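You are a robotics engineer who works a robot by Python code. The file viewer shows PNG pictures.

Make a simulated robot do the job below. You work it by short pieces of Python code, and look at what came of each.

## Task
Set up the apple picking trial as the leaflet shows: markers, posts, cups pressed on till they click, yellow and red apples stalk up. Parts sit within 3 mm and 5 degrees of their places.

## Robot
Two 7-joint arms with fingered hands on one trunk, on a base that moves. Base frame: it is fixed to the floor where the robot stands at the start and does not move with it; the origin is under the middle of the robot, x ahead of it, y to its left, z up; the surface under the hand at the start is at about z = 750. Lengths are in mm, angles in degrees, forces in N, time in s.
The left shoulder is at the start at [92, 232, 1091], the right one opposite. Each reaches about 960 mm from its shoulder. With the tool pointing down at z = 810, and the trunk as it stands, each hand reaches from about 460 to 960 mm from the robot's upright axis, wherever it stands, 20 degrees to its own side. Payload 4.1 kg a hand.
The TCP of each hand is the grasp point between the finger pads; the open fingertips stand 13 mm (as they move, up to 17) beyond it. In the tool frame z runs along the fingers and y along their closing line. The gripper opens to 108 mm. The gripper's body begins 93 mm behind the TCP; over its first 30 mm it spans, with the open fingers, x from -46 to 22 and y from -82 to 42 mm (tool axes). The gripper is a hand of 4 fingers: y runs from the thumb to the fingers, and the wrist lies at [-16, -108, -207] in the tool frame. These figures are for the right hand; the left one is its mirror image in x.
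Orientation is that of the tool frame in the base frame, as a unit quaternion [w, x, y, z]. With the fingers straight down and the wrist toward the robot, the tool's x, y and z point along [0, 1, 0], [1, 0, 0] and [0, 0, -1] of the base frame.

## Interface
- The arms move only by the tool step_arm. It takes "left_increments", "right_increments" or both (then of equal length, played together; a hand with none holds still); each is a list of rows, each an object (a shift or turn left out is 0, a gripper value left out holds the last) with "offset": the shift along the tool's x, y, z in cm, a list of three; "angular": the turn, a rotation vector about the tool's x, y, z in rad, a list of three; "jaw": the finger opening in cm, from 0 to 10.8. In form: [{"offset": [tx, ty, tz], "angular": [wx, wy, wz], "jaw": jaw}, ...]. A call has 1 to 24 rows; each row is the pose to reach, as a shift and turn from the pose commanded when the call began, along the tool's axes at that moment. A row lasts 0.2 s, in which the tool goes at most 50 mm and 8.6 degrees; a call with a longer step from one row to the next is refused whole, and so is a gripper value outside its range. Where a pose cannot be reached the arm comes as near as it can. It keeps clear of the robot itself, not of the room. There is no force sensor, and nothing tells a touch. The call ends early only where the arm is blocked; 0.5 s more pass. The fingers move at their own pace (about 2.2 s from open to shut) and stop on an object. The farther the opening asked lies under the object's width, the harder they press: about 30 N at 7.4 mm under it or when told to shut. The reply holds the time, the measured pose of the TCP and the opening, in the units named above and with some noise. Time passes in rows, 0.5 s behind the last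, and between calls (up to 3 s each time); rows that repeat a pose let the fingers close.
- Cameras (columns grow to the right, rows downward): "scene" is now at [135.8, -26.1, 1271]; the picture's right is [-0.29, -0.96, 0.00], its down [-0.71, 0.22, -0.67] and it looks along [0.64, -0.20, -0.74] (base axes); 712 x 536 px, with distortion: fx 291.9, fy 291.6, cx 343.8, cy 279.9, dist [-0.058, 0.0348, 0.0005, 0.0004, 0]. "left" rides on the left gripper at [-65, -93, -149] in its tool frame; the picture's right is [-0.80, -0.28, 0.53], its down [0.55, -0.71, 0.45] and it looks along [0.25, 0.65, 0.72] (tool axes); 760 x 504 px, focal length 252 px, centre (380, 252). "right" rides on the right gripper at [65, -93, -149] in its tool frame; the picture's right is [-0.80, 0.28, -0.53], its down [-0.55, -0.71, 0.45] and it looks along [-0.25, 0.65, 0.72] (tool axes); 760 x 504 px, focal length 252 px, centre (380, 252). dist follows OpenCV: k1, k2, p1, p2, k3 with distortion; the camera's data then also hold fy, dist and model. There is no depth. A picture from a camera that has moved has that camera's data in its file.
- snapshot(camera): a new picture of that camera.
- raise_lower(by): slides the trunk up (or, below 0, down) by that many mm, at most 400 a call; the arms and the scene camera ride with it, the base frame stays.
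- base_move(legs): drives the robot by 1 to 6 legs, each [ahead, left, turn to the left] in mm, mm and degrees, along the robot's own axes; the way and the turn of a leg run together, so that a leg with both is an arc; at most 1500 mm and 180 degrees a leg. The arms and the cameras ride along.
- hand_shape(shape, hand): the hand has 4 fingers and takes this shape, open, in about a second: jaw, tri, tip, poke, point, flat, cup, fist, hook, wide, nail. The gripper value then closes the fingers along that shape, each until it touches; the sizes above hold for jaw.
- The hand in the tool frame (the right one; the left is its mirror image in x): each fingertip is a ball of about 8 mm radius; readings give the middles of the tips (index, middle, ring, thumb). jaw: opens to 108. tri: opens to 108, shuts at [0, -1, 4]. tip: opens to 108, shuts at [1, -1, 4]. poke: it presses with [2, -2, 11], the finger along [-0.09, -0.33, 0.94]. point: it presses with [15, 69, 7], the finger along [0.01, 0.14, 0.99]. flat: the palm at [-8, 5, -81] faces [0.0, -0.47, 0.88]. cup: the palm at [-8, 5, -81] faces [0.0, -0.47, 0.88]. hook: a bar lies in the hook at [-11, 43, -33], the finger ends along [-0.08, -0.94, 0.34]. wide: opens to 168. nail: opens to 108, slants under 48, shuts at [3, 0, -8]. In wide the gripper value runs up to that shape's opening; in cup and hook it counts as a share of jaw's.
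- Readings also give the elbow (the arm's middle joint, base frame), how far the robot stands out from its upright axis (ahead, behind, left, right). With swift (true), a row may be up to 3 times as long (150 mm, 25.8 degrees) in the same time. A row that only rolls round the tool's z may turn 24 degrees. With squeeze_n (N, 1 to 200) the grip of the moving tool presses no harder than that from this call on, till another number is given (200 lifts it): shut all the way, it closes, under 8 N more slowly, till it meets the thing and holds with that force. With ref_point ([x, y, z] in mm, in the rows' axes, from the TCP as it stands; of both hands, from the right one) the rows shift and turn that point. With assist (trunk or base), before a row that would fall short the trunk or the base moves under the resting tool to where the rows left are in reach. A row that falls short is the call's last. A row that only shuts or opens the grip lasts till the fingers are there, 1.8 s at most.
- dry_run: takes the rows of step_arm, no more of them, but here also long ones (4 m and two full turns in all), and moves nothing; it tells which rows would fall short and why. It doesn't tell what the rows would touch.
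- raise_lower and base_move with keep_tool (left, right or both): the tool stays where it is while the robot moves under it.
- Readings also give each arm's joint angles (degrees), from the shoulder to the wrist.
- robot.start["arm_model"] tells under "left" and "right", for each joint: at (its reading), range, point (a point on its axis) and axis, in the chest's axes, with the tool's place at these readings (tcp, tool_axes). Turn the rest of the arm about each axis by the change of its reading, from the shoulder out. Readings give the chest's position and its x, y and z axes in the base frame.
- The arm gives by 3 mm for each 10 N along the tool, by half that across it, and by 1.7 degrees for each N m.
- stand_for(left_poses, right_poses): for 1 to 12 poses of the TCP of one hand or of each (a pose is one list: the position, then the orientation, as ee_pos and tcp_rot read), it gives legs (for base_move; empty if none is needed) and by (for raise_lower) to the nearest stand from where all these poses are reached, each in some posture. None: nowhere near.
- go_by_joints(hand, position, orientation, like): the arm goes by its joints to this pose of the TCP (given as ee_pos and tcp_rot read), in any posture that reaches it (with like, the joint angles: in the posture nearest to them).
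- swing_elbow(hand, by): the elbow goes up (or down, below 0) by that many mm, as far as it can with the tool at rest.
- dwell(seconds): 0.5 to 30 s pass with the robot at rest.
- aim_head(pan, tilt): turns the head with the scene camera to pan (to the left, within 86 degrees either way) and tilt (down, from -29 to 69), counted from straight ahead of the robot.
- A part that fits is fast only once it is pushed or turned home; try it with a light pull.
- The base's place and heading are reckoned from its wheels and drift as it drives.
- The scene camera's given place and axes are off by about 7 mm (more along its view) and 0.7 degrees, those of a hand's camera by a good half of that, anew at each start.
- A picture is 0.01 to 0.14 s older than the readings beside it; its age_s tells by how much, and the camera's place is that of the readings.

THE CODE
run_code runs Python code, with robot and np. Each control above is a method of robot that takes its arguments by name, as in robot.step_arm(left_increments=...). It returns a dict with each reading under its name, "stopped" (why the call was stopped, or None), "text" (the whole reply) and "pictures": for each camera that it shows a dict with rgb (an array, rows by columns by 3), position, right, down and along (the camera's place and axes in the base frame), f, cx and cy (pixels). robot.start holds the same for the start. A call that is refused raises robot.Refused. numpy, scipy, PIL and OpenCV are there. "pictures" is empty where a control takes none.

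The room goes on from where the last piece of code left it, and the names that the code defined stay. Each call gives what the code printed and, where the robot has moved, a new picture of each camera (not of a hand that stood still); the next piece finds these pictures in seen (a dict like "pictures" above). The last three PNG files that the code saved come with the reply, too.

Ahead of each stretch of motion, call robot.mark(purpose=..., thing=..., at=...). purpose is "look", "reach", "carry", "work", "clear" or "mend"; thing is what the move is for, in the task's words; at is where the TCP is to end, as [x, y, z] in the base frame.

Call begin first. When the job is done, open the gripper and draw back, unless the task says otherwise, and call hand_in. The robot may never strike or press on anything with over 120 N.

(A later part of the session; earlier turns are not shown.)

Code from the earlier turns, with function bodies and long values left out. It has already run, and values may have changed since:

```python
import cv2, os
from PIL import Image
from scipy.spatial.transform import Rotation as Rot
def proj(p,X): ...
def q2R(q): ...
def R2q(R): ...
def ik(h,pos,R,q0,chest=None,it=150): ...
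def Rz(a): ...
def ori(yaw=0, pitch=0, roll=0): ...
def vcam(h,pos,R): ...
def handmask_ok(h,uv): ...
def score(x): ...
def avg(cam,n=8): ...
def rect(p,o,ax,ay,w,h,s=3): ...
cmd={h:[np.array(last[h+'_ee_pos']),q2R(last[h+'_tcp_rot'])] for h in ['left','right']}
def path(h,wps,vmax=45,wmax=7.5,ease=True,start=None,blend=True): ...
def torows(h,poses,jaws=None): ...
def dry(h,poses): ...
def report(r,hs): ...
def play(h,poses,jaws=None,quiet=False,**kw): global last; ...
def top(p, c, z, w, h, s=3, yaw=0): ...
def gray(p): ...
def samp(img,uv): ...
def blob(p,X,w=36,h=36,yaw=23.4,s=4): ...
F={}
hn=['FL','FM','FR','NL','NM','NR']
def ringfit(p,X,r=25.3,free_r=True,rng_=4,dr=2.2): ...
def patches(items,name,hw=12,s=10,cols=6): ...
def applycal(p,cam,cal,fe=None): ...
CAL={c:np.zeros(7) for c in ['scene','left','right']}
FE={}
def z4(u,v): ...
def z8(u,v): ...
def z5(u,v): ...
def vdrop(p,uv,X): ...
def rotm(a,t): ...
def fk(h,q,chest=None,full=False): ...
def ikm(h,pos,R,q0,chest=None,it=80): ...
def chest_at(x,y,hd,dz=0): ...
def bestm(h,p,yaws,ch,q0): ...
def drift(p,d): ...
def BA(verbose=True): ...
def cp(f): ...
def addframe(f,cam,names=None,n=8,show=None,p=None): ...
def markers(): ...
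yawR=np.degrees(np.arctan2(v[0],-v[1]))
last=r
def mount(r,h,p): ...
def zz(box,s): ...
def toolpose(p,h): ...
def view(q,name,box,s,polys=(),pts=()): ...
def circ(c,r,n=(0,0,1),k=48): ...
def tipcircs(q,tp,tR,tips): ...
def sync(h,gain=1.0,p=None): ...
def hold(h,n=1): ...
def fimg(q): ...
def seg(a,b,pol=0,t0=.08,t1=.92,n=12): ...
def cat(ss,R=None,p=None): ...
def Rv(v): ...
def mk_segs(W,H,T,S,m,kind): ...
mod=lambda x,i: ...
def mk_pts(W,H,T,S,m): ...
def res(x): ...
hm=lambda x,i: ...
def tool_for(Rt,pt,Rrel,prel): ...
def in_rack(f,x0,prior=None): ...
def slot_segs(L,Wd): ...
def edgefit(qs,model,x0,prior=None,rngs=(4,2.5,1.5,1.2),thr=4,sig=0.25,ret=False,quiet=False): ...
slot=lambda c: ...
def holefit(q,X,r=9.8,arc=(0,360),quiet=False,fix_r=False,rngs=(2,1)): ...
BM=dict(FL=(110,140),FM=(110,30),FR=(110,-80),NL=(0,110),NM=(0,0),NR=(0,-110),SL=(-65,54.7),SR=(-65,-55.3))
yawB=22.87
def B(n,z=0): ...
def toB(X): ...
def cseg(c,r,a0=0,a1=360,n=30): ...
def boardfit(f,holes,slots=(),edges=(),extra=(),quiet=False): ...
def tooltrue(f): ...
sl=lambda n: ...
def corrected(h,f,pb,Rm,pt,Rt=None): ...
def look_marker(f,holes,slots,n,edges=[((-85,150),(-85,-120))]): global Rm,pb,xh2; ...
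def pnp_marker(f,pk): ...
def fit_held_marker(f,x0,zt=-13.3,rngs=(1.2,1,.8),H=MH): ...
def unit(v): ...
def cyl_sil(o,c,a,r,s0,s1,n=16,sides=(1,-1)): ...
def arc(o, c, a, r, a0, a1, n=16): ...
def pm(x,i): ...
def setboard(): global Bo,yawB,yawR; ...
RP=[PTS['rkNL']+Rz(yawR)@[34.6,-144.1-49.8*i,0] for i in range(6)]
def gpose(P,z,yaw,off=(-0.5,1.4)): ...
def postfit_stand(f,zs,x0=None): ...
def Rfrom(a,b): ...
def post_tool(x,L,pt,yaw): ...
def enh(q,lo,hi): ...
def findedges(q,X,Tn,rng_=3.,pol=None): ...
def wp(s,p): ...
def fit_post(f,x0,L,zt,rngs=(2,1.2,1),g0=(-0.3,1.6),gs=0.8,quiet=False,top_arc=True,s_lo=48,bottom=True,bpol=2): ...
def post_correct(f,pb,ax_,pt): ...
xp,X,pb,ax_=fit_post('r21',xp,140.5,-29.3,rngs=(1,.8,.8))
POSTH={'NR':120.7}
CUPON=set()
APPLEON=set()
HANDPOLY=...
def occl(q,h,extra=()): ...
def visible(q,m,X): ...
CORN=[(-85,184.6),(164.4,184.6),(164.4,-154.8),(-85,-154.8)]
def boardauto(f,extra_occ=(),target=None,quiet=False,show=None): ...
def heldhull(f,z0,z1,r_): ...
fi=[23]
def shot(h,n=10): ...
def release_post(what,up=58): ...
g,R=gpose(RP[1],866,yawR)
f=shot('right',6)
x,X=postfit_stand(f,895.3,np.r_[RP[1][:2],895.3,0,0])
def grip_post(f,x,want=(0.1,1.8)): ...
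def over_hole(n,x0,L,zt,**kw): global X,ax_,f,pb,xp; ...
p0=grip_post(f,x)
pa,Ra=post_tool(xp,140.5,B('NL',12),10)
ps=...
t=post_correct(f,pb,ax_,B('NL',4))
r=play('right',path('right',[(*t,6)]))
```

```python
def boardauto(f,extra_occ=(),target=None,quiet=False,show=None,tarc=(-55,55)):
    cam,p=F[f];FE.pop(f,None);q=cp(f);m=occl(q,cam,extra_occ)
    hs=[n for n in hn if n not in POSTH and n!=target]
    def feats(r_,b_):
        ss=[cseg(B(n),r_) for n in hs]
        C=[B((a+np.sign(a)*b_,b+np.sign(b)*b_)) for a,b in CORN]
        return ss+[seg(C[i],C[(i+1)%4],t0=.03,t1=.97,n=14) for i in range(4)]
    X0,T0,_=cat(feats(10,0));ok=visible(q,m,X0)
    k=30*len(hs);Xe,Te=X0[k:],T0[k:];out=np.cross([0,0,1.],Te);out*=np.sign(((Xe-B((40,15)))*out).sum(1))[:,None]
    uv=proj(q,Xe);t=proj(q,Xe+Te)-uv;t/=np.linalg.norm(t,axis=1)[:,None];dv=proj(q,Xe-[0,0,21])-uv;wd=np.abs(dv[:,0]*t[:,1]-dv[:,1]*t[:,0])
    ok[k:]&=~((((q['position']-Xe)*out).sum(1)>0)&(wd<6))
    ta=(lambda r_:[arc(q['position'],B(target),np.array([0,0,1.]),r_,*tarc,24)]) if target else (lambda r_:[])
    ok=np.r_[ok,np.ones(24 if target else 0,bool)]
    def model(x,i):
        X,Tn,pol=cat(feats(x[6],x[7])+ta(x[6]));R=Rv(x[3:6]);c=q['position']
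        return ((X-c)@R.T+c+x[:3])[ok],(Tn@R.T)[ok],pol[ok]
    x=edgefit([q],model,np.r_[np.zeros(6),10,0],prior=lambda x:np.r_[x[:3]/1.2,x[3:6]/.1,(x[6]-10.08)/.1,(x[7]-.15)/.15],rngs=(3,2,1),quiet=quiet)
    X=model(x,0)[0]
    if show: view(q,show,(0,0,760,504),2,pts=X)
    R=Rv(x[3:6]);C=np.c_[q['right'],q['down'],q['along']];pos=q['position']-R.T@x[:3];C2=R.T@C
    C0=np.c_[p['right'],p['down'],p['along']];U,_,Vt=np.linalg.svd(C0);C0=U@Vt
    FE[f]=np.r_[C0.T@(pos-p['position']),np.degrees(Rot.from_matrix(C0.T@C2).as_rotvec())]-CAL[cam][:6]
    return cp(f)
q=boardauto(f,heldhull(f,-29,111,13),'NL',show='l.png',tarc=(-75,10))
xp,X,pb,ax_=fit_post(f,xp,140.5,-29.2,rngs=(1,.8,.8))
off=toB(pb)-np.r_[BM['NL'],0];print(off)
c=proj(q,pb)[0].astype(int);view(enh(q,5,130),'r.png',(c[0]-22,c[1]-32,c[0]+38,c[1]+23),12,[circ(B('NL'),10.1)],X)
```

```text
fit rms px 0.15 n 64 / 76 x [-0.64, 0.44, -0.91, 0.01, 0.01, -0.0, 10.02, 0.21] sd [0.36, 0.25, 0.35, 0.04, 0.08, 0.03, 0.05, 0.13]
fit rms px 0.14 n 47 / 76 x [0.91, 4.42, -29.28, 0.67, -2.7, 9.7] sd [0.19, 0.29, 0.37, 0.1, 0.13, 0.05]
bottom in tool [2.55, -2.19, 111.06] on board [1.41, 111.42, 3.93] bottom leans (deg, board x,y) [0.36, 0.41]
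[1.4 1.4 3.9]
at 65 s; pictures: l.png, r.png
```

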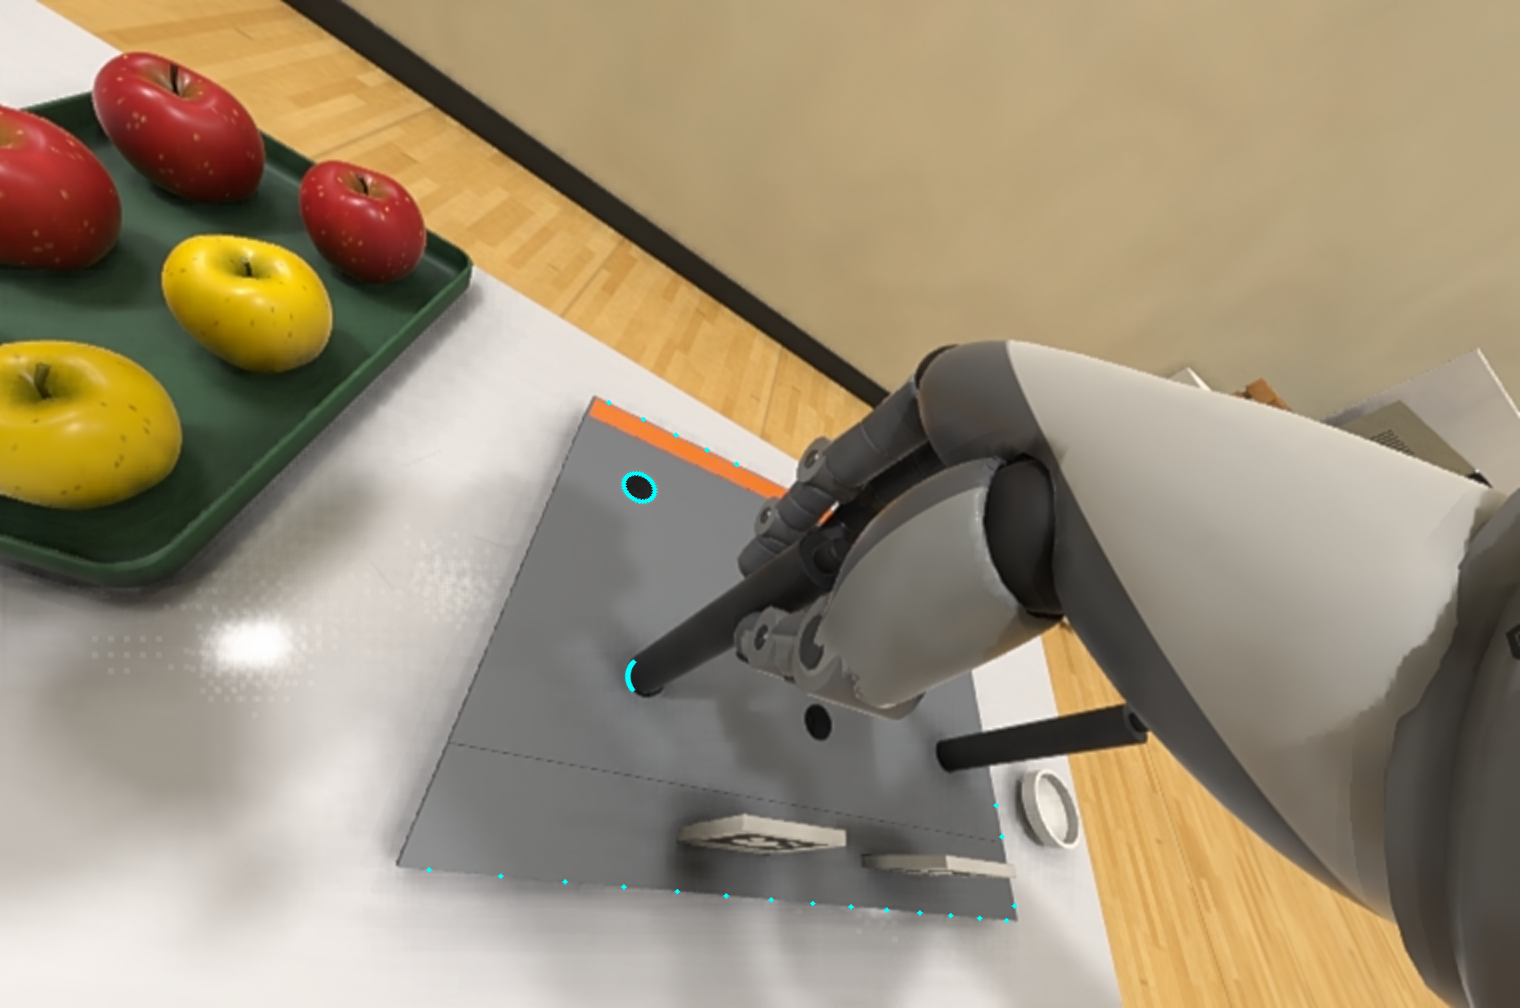

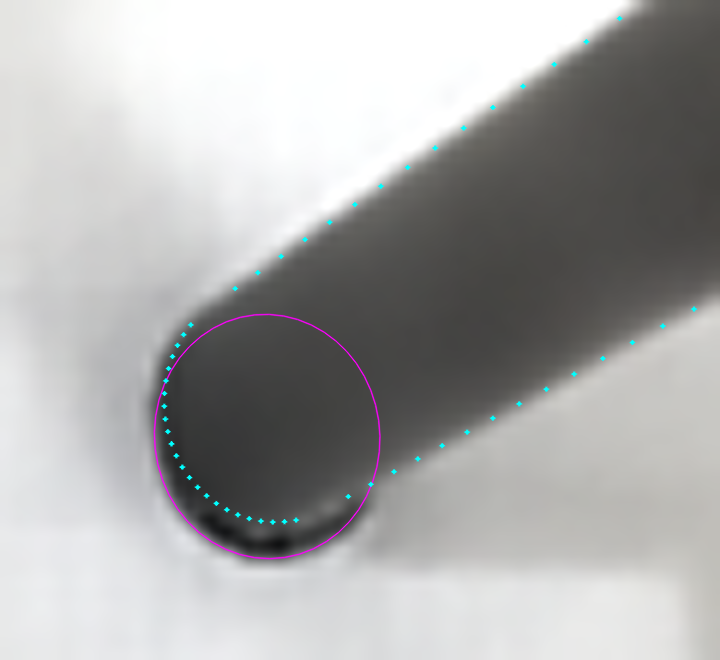

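```python
def enter_post(what,corr,h0):
    robot.mark(purpose='work',thing=what+' into its hole',at=(cmd['right'][0]-[0,0,h0+19]).tolist())
    global f
    f0=f;p0=cmd['right'][0]+Rz(yawB)@[corr[0],corr[1],0];R0=cmd['right'][1]
    r=play('right',[(p0-[0,0,z],R0) for z in (max(0.3,h0-3),max(1,h0-1.5),h0+.2,h0+2.2,h0+5.5)])
    check_post(f0)
def check_post(f0):
    global f
    f=shot('right',10);q=boardauto(f,heldhull(f,-30,112,16),None)
    tp,tR=tooltrue(f);t0,R0=tooltrue(fref);print('tool',tp,'cmd',cmd['right'][0],'bottom if not slipped',toB(tp+tR@R0.T@(pb-t0)))
    a=[cv2.resize(enh(F[k][1],0,180)['rgb'][255:360,300:430],None,fx=5.8,fy=5.8,interpolation=cv2.INTER_CUBIC) for k in [f0,f]]
    Image.fromarray(np.hstack(a)).save('r.png')
fref=f;enter_post('second black post',(-1.0,-1.6),3.9)
```

```text
right t 66.3 pos [ 698.9 -240.5  879. ] err [-0.2 -0.2 -0.5] rot err [-0.  -0.1  0.2] grip 8.2 q [  81.7   25.4  -77.2   85.  -133.8   69.7 -105.7] elbow [514.0, -595.5, 1160.5] stopped None
fit rms px 0.11 n 51 / 53 x [1.25, -1.5, 1.14, -0.02, -0.06, 0.05, 9.94, 0.19] sd [0.4, 0.26, 0.36, 0.04, 0.08, 0.03, 0.05, 0.14]
tool [ 699.3 -239.8  878.5] cmd [ 699.1 -240.3  879.5] bottom if not slipped [  0.2 109.6  -6.6]
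at 66 s; pictures: scene, right, r.png
```

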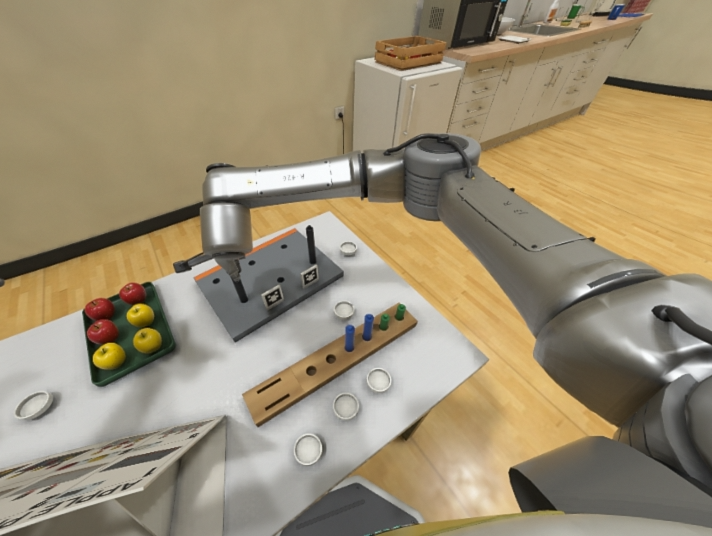

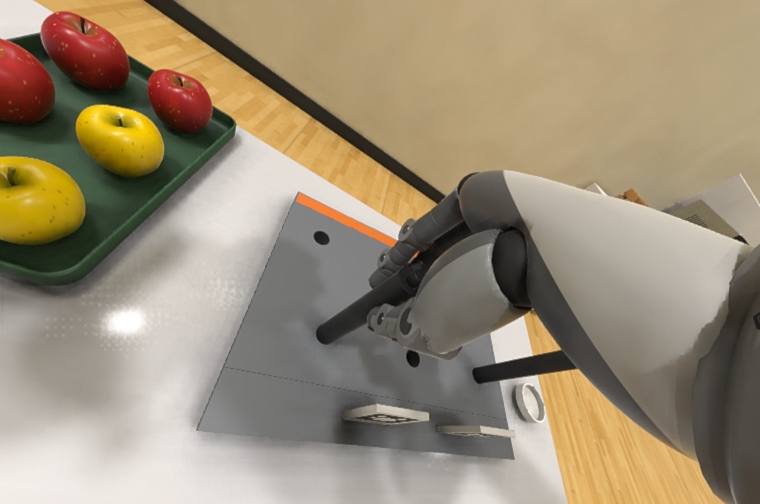

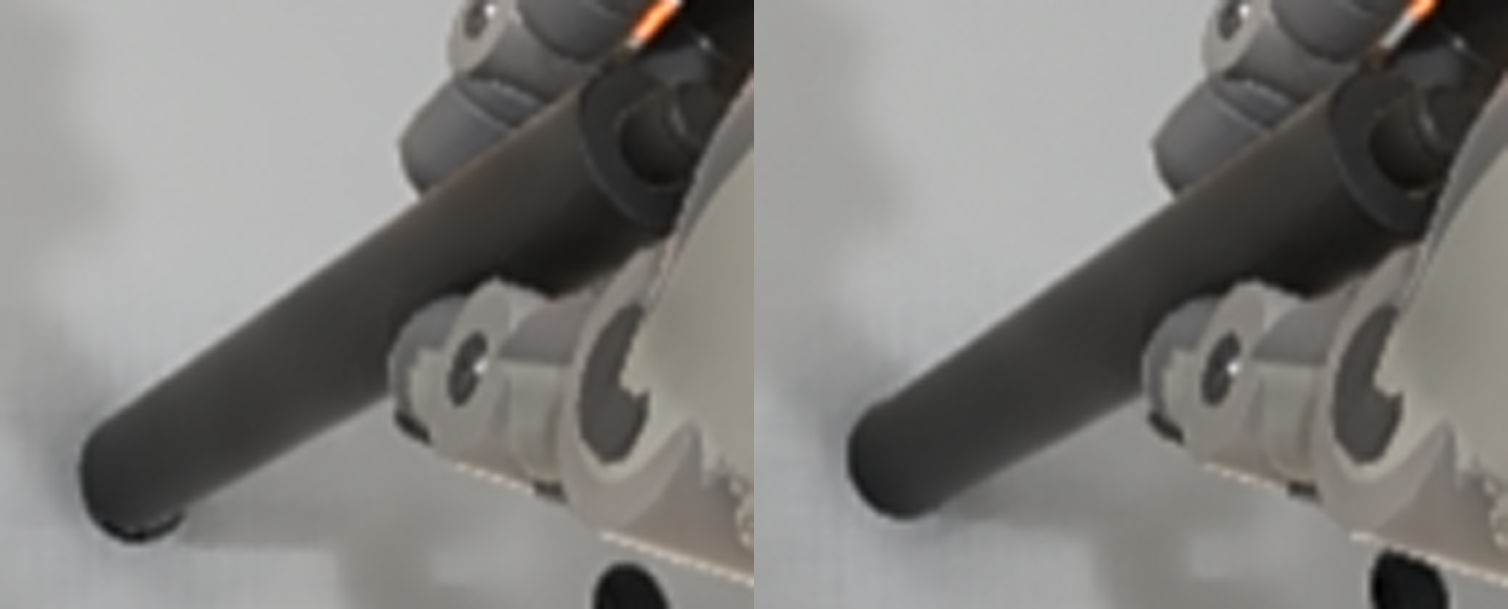

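```python
def home_post(depth_now,corr=(0,0)):
    d=21.0+depth_now;p0=cmd['right'][0]+Rz(yawB)@[corr[0],corr[1],0];R0=cmd['right'][1]
    play('right',[(p0-[0,0,z*d],R0) for z in (.2,.47,.73,.9,1)]);check_post(f)
    tp,tR=tooltrue(f);t0,R0=tooltrue(fref);return toB(tp+tR@R0.T@(pb-t0))[2]
d=home_post(-6.6,(-0.3,0.3))
assert -21<d<-17
POSTH['NL']=120.7
release_post('second black post')
p0=cmd['right'][0].copy();g,R=gpose(RP[2],826,yawR,off=(0,3))
robot.mark(purpose='reach',thing='first blue post',at=g.tolist())
ps=path('right',[(p0+[0,0,56],None,24),(p0+[-35,-35,70],None,40),(g+[30,25,80],R,46),(g+[0,0,56],R,35),(g+[0,0,30],R,24),(g,R,17)])
t=dry('right',ps)['text'];print(t,len(ps))
assert t.startswith('every')
r=play('right',ps)
f=shot('right',6);sync('right',0.3,F[f][1])
x,X=postfit_stand(f,855.3,np.r_[RP[2][:2],855.3,0,0])
view(cp(f),'l.png',(290,240,450,380),7,pts=X)
```

```text
right t 67.8 pos [ 698.2 -239.3  866.2] err [-0.5  0.9  1.1] rot err [ 0.1 -0.3  0.2] grip 8.9 q [  80.8   24.9  -77.9   84.5 -135.    68.9 -105.1] elbow [516.2, -595.5, 1152.8] stopped None
fit rms px 0.07 n 39 / 39 x [-0.06, -1.91, 0.56, -0.12, 0.02, -0.02, 9.96, 0.17] sd [0.56, 0.48, 0.58, 0.07, 0.08, 0.09, 0.06, 0.14]
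tool [ 699.  -239.8  866.5] cmd [ 698.7 -240.2  865.1] bottom if not slipped [  0.  109.8 -18.6]
every row is in reach
right fingertips at the last pose, as now bent (base frame): [[512.0, -438.0, 822.0], [518.0, -457.0, 821.0], [490.0, -483.0, 886.0], [465.0, -465.0, 824.0]] 14
right t 72.8 pos [ 489.3 -454.8  825.8] err [-0.9  1.6 -0.2] rot err [ 0.2  0.1 -0.1] grip 38.5 q [  65.7   59.1  -82.3  135.4 -146.9   72.   -95.7] elbow [417.1, -820.3, 1147.2] stopped None
right tool [ 488.2 -456.4  825.8] d [-2.   0.  -0.2] drot [0.15, 0.03, -0.19]
fit rms px 0.28 n 40 / 48 x [491.22, -456.05, 855.92, 0.13, 0.11] sd [0.31, 0.12, 0.36, 0.18, 0.1]
in tool [ -0.5   3.  -30.2]
at 73 s; pictures: scene, right, r.png, l.png
```

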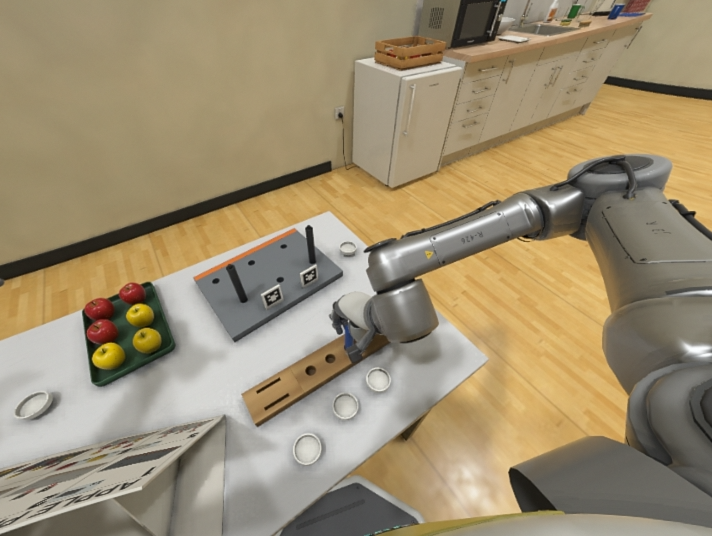

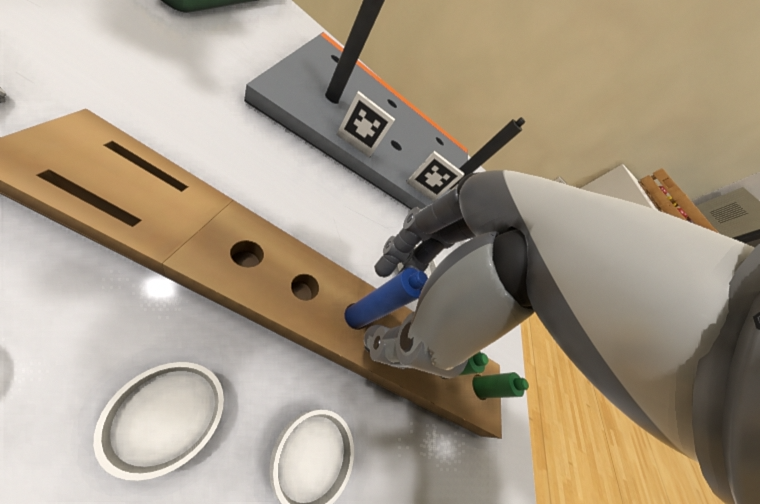

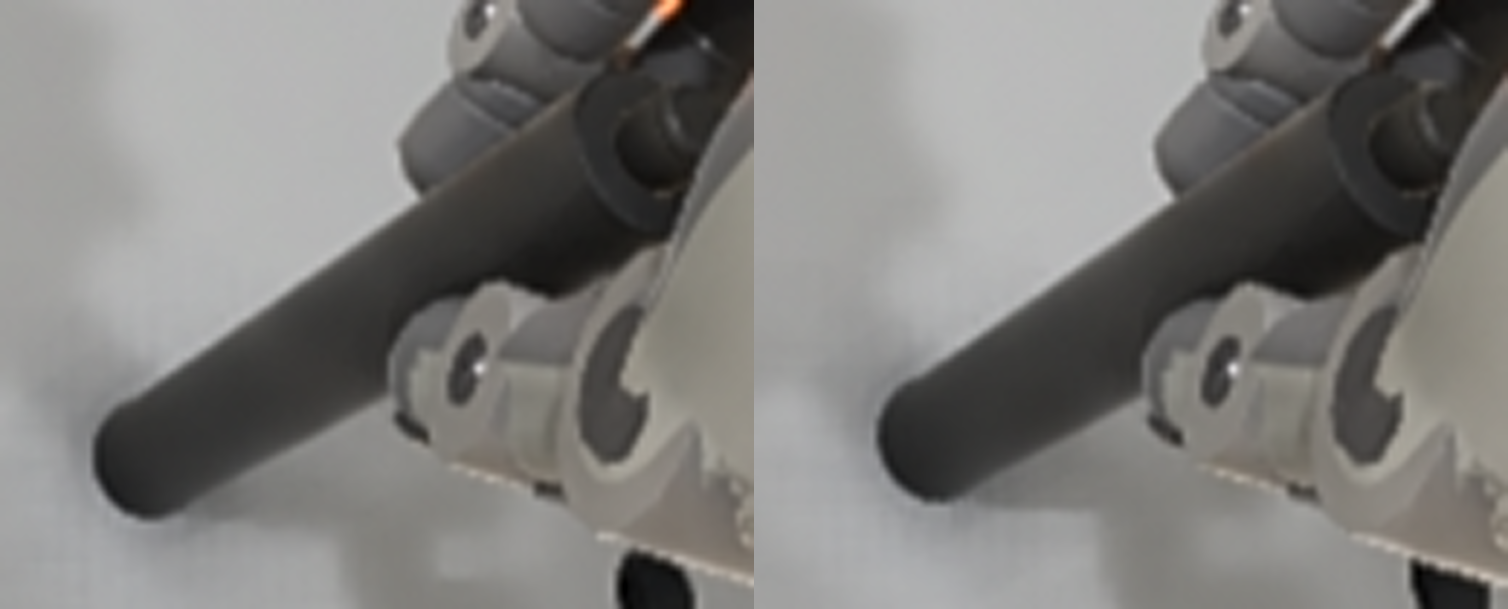

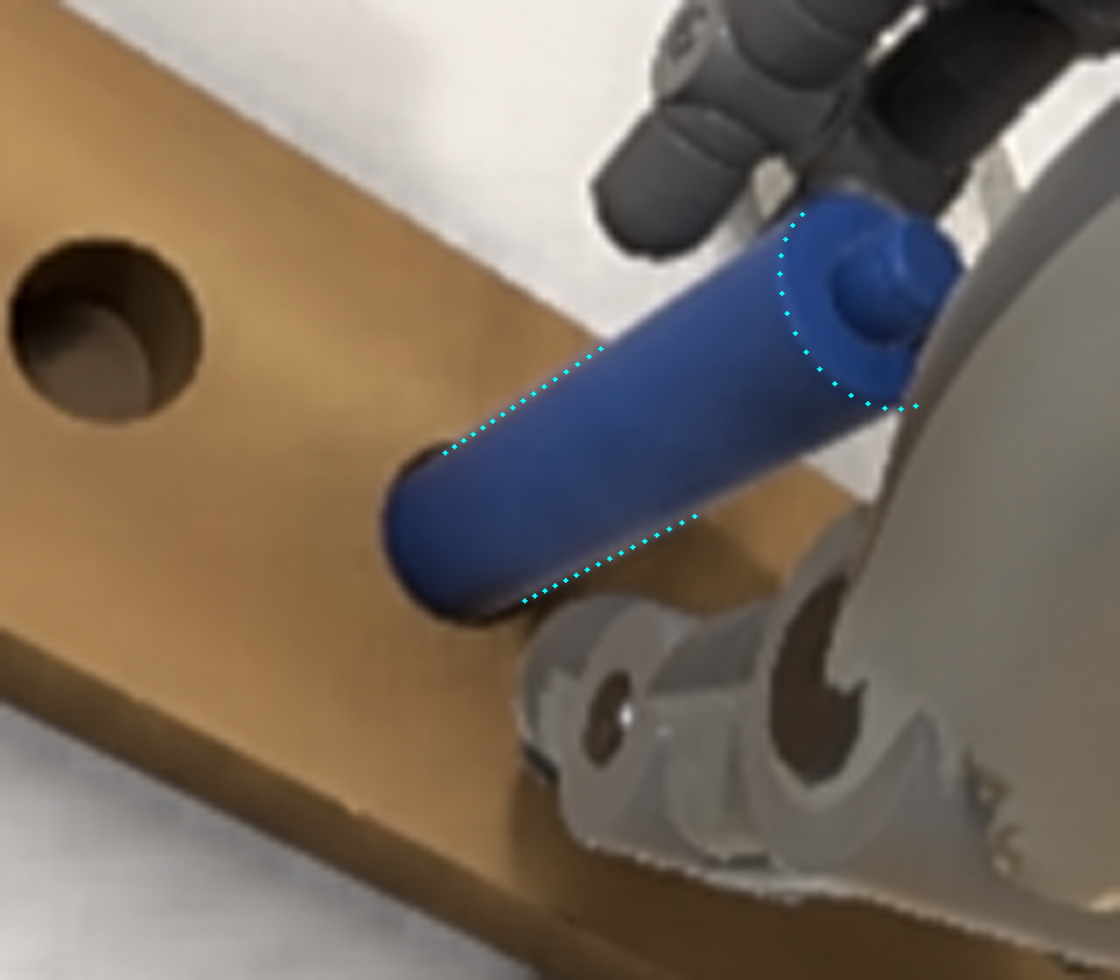

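```python
def grip_post(f,x,want=(0.0,2.0),sq=15):
    tp,tR=tooltrue(f);rel=tR.T@(x[:3]-tp)
    p0=cmd['right'][0]+cmd['right'][1]@[rel[0]-want[0],rel[1]-want[1],0];R0=cmd['right'][1]
    r=play('right',[(p0,R0),(p0,R0)],[2.8,0.0],squeeze_n=sq);print(r['right_fingertips']);return p0
p0=grip_post(f,x)
x0=np.array([0.3,2.8,-29.8,0.2,-1.5,9.65])
pa,Ra=post_tool(x0,100.5,B('NM',12),12)
robot.mark(purpose='carry',thing='first blue post',at=pa.tolist())
ps=path('right',[(p0+[0,0,24],None,9),(p0+[5,2,48],None,20),(p0+[70,35,95],None,40),(pa+[-25,-11,65],Ra,45),(pa+[0,0,35],None,30),(pa,Ra,20)])
r=play('right',ps)
over_hole('NM',x0,100.5,-29.8,bpol=3,rngs=(3,1.5,1),s_lo=45)
```

```text
right t 74.7 pos [ 490.6 -456.3  825.2] err [-0.1  0.3 -0.7] rot err [ 0.2 -0.1 -0.1] grip 10.7 q [  65.7   59.2  -82.3  135.1 -147.    71.7  -95.8] elbow [414.2, -819.1, 1146.9] stopped None
[[9.8, 12.8, 5.0], [-9.9, 10.5, 4.3], [-27.6, -7.4, -65.9], [0.6, -14.8, 3.1]]
right t 78.2 pos [ 745.6 -338.6  858.1] err [2.2 0.6 1.4] rot err [-0.  -0.  -0.1] grip 9.4 q [  77.8   36.   -78.4   82.5 -128.7   58.6 -117.7] elbow [499.5, -670.0, 1155.8] stopped None
right tool [ 745.  -338.1  857.4] d [1.6 1.  0.7] drot [0.01, 0.04, 0.04]
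fit rms px 0.11 n 89 / 92 x [-0.24, -0.23, 0.92, 0.04, -0.02, 0.05, 10.04, 0.18] sd [0.23, 0.22, 0.21, 0.04, 0.05, 0.02, 0.05, 0.11]
fit rms px 0.09 n 57 / 76 x [3.65, 3.46, -29.44, -1.15, -3.33, 9.48] sd [0.17, 0.29, 0.37, 0.07, 0.12, 0.04]
bottom in tool [1.64, -2.37, 70.87] on board [-0.32, 1.75, 11.52] bottom leans (deg, board x,y) [-2.12, -0.98]
offset from hole [-0.32, 1.75, 11.52]
at 78 s; pictures: scene, right, r.png
```

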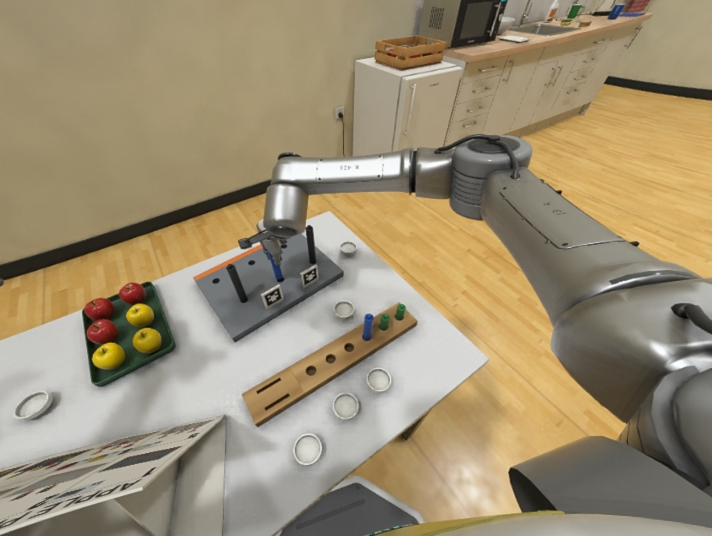

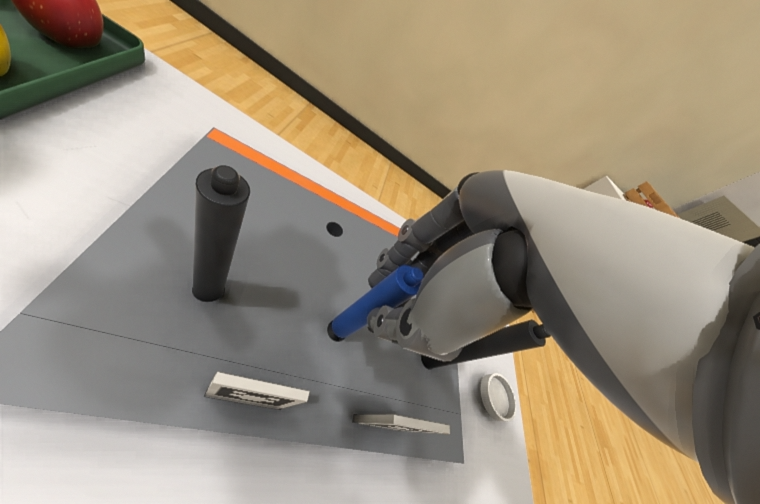

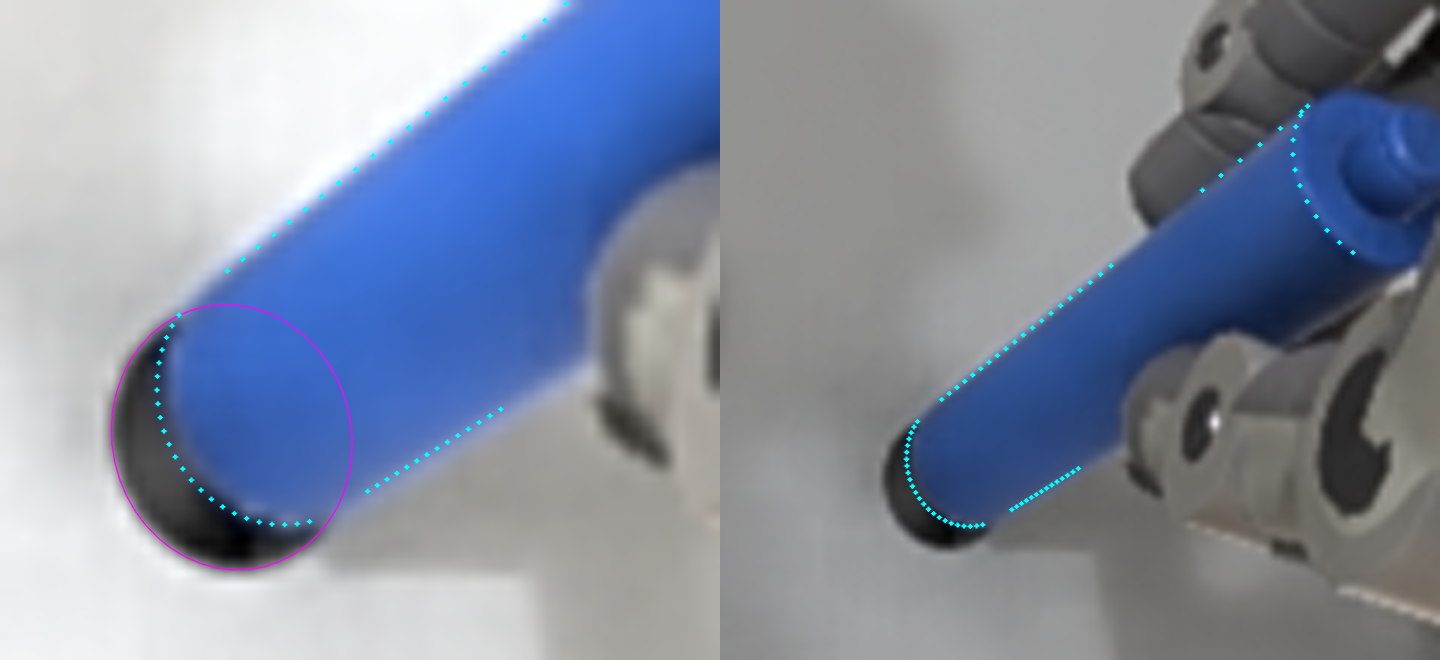

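```python
def refit(n,L,zt,**kw):
    global xp,X,pb,ax_
    q=cp(f);xp,X,pb,ax_=fit_post(f,xp,L,zt,**kw);off=toB(pb)-np.r_[BM[n],0];print('offset',np.round(off,2).tolist())
    c=proj(q,pb)[0].astype(int);view(enh(q,5,160),'l.png',(c[0]-22,c[1]-32,c[0]+38,c[1]+23),12,[circ(B(n),10.1)],X);return off
off=refit('NM',100.5,-29.8,bpol=0,rngs=(1.5,1,1),s_lo=45,gs=1.5)
t=post_correct(f,pb,ax_,B('NM',4))
r=play('right',path('right',[(*t,6)]))
over_hole('NM',xp,100.5,-29.8,bpol=0,rngs=(1,.8,.8),s_lo=45,gs=1.5)
```

```text
fit rms px 0.11 n 67 / 76 x [3.74, 3.38, -29.65, -1.42, -2.95, 9.53] sd [0.18, 0.3, 0.38, 0.06, 0.11, 0.04]
bottom in tool [1.26, -1.8, 70.69] on board [0.16, 1.27, 11.71] bottom leans (deg, board x,y) [-1.8, -1.32]
offset [0.16, 1.27, 11.71]
right t 79.1 pos [ 742.5 -340.8  847.7] err [-0.1  1.8 -1.4] rot err [ 0.   0.3 -0.1] grip 9.4 q [  76.2   37.1  -78.2   84.1 -130.8   56.5 -115.7] elbow [497.3, -678.5, 1148.0] stopped None
right tool [ 743.4 -340.8  849.2] d [0.8 1.8 0.2] drot [0.02, 0.24, -0.1]
fit rms px 0.09 n 76 / 77 x [-0.1, 0.72, 1.08, -0.02, -0.07, -0.08, 10.02, 0.11] sd [0.24, 0.24, 0.2, 0.04, 0.05, 0.04, 0.05, 0.12]
fit rms px 0.11 n 68 / 76 x [3.77, 3.32, -29.6, -1.02, -3.52, 9.4] sd [0.18, 0.3, 0.38, 0.06, 0.11, 0.04]
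bottom in tool [1.99, -2.85, 70.69] on board [-1.62, 1.76, 3.26] bottom leans (deg, board x,y) [-0.69, 0.67]
offset from hole [-1.62, 1.76, 3.26]
at 79 s; pictures: scene, right, l.png, r.png
```

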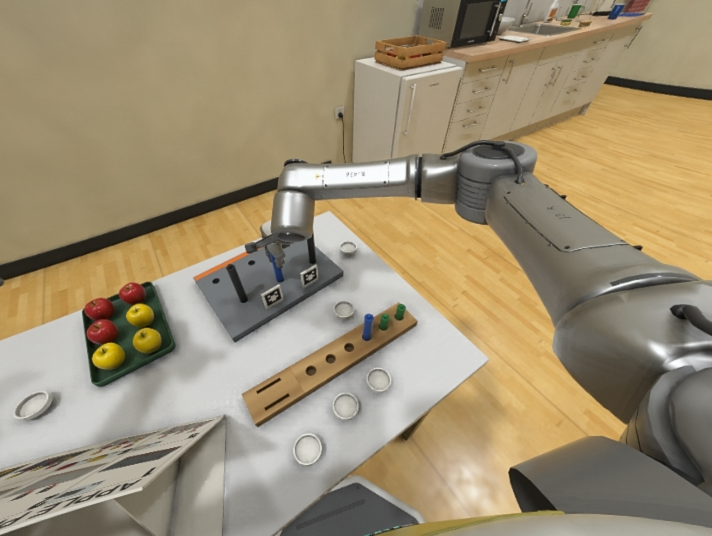

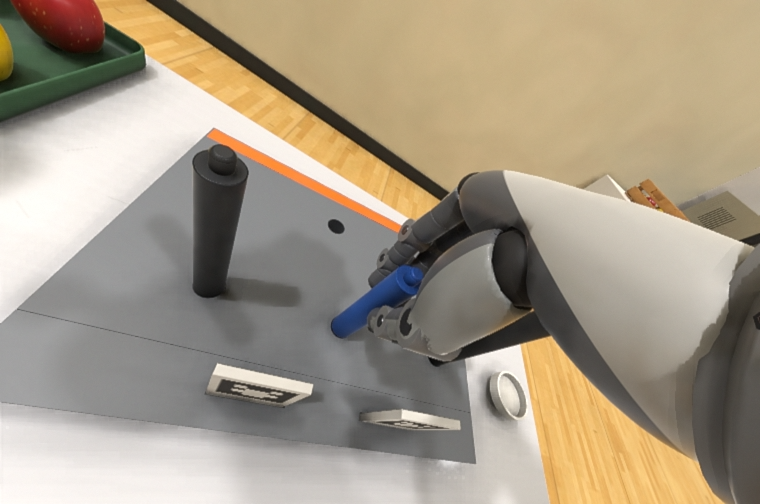

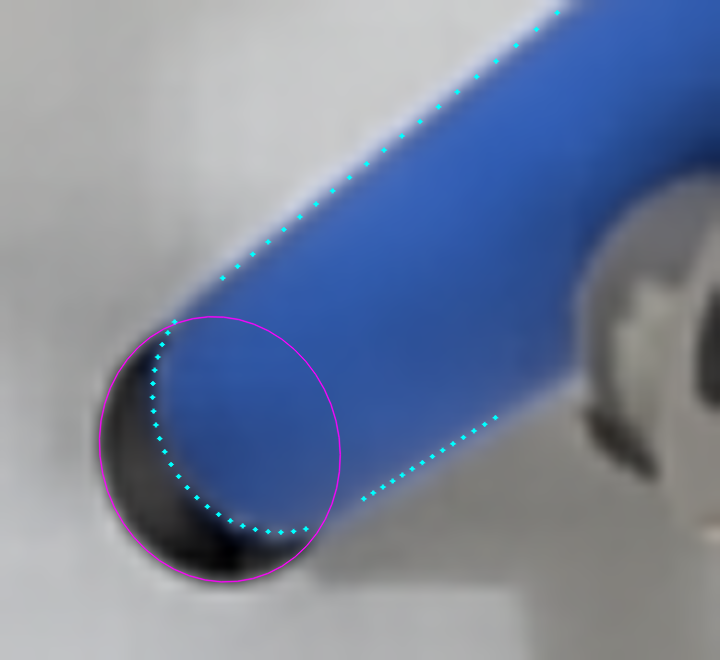

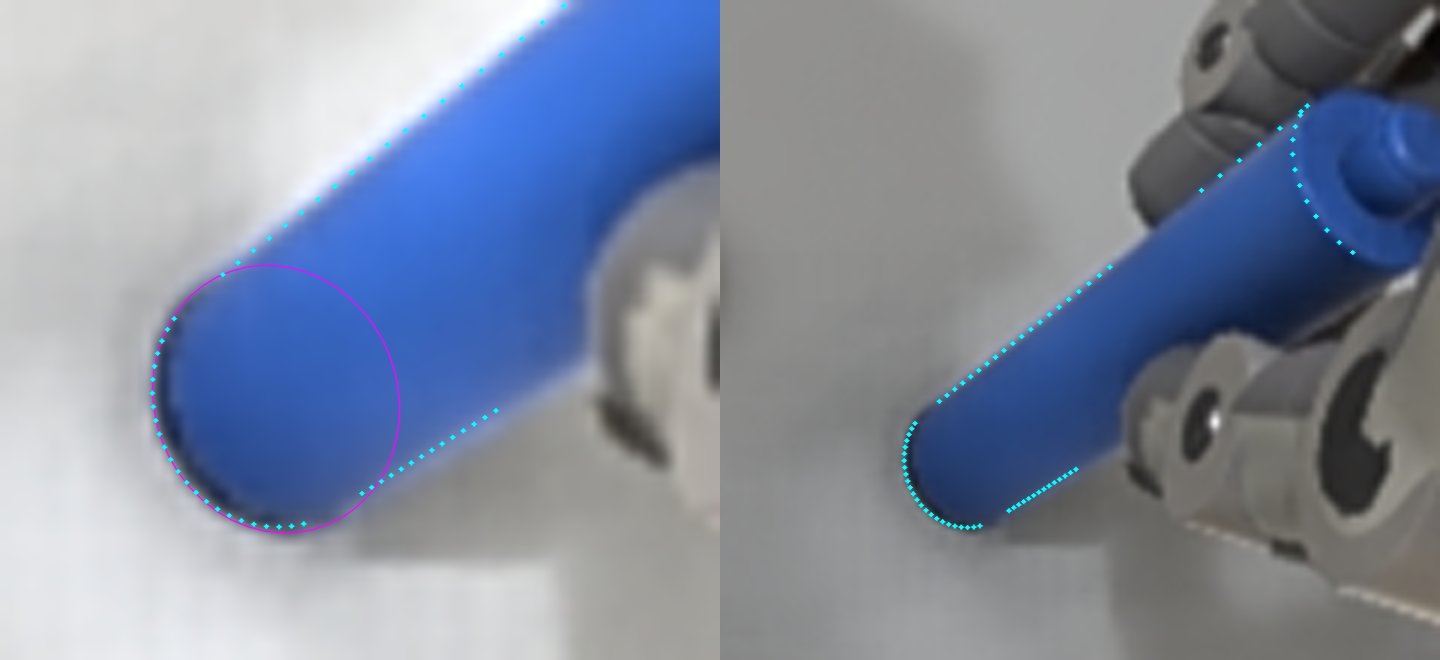

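```python
def bottom_from(bt,n):
    global pb,fref
    tp,tR=tooltrue(f);pb=tp+tR@np.array(bt);fref=f;off=toB(pb)-np.r_[BM[n],0];print('offset',np.round(off,2).tolist());return off
off=bottom_from([0.85,-1.65,70.7],'NM')
enter_post('first blue post',-off[:2],off[2])
```

```text
offset [-0.66, 0.42, 3.28]
right t 81.3 pos [ 743.6 -340.9  840.1] err [ 0.1  1.4 -0.2] rot err [ 0.   0.2 -0.1] grip 10.1 q [  75.6   36.7  -78.4   83.4 -131.3   55.9 -115.7] elbow [496.2, -677.5, 1141.6] stopped None
fit rms px 0.11 n 50 / 50 x [0.11, -0.43, 0.61, 0.0, 0.06, -0.02, 10.0, 0.14] sd [0.45, 0.33, 0.23, 0.05, 0.07, 0.05, 0.05, 0.14]
tool [ 744.4 -341.7  840. ] cmd [ 743.5 -342.3  840.3] bottom if not slipped [ 0.2 -0.3 -4.7]
at 81 s; pictures: scene, right, r.png
```

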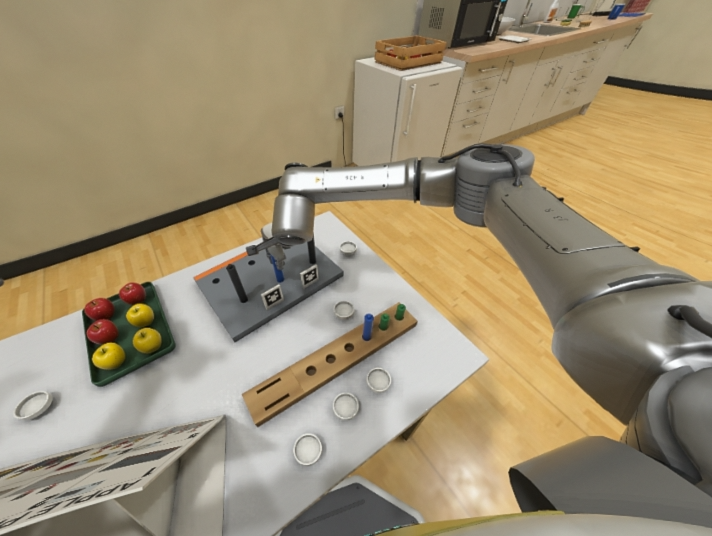

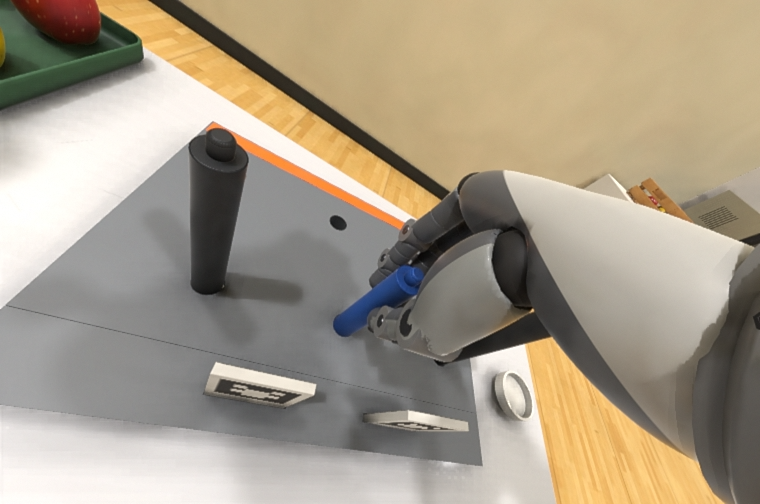

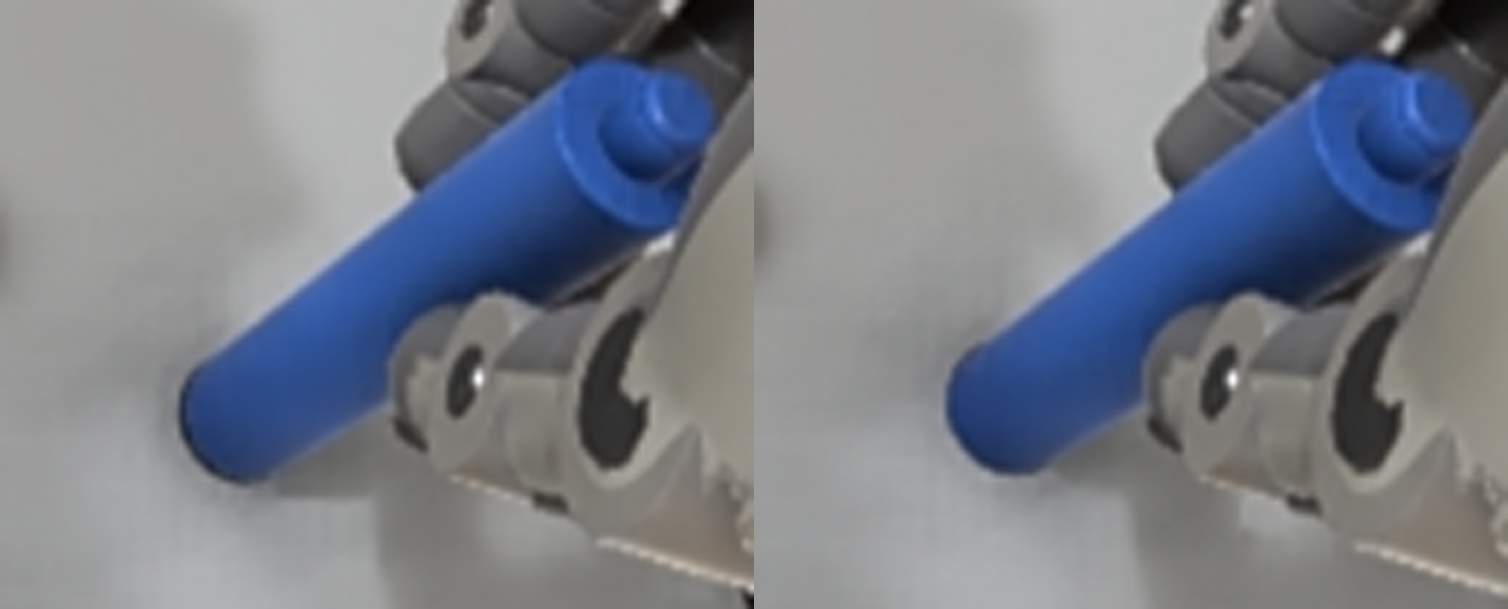

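```python
d=home_post(-4.7,(-0.4,0.2))
assert -21<d<-17
POSTH['NM']=80.7
release_post('first blue post')
p0=cmd['right'][0].copy();g,R=gpose(RP[3],826,yawR,off=(0,3))
robot.mark(purpose='reach',thing='second blue post',at=g.tolist())
ps=path('right',[(p0+[0,0,56],None,24),(p0+[-45,-20,75],None,40),(g+[30,25,80],R,46),(g+[0,0,56],R,35),(g+[0,0,30],R,24),(g,R,17)])
t=dry('right',ps)['text'];print(t,len(ps))
assert t.startswith('every')
r=play('right',ps)
f=shot('right',6);sync('right',0.3,F[f][1])
x,X=postfit_stand(f,855.3,np.r_[RP[3][:2],855.3,0,0])
view(cp(f),'l.png',(290,240,450,380),7,pts=X)
```

```text
right t 82.8 pos [ 744.3 -341.3  826.4] err [1.2 1.  2.4] rot err [ 0.1  0.1 -0.2] grip 10.0 q [  74.6   35.8  -78.9   82.4 -132.7   54.9 -115.1] elbow [495.9, -677.4, 1137.7] stopped None
fit rms px 0.1 n 48 / 48 x [-0.73, -0.54, 1.2, 0.01, 0.01, 0.01, 9.99, 0.22] sd [0.44, 0.33, 0.22, 0.05, 0.07, 0.05, 0.05, 0.14]
tool [ 743.9 -341.2  825.8] cmd [ 743.1 -342.3  824. ] bottom if not slipped [  0.1   0.2 -18.9]
every row is in reach
right fingertips at the last pose, as now bent (base frame): [[527.0, -487.0, 822.0], [533.0, -505.0, 821.0], [505.0, -532.0, 885.0], [480.0, -513.0, 822.0]] 14
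right t 88.0 pos [ 504.6 -504.6  825.6] err [-0.1 -0.6 -0.4] rot err [ 0.3 -0.   0. ] grip 38.5 q [  63.4   68.1  -81.3  133.6 -145.3   62.6 -102.2] elbow [375.0, -856.8, 1166.7] stopped None
right tool [ 504.1 -505.1  827.1] d [-0.7 -1.1  1.1] drot [0.25, -0.05, 0.02]
fit rms px 0.47 n 43 / 48 x [509.14, -504.38, 853.37, -0.33, 0.33] sd [0.31, 0.12, 0.37, 0.18, 0.1]
in tool [ -0.7   5.1 -26.2]
at 88 s; pictures: scene, right, r.png, l.png
```

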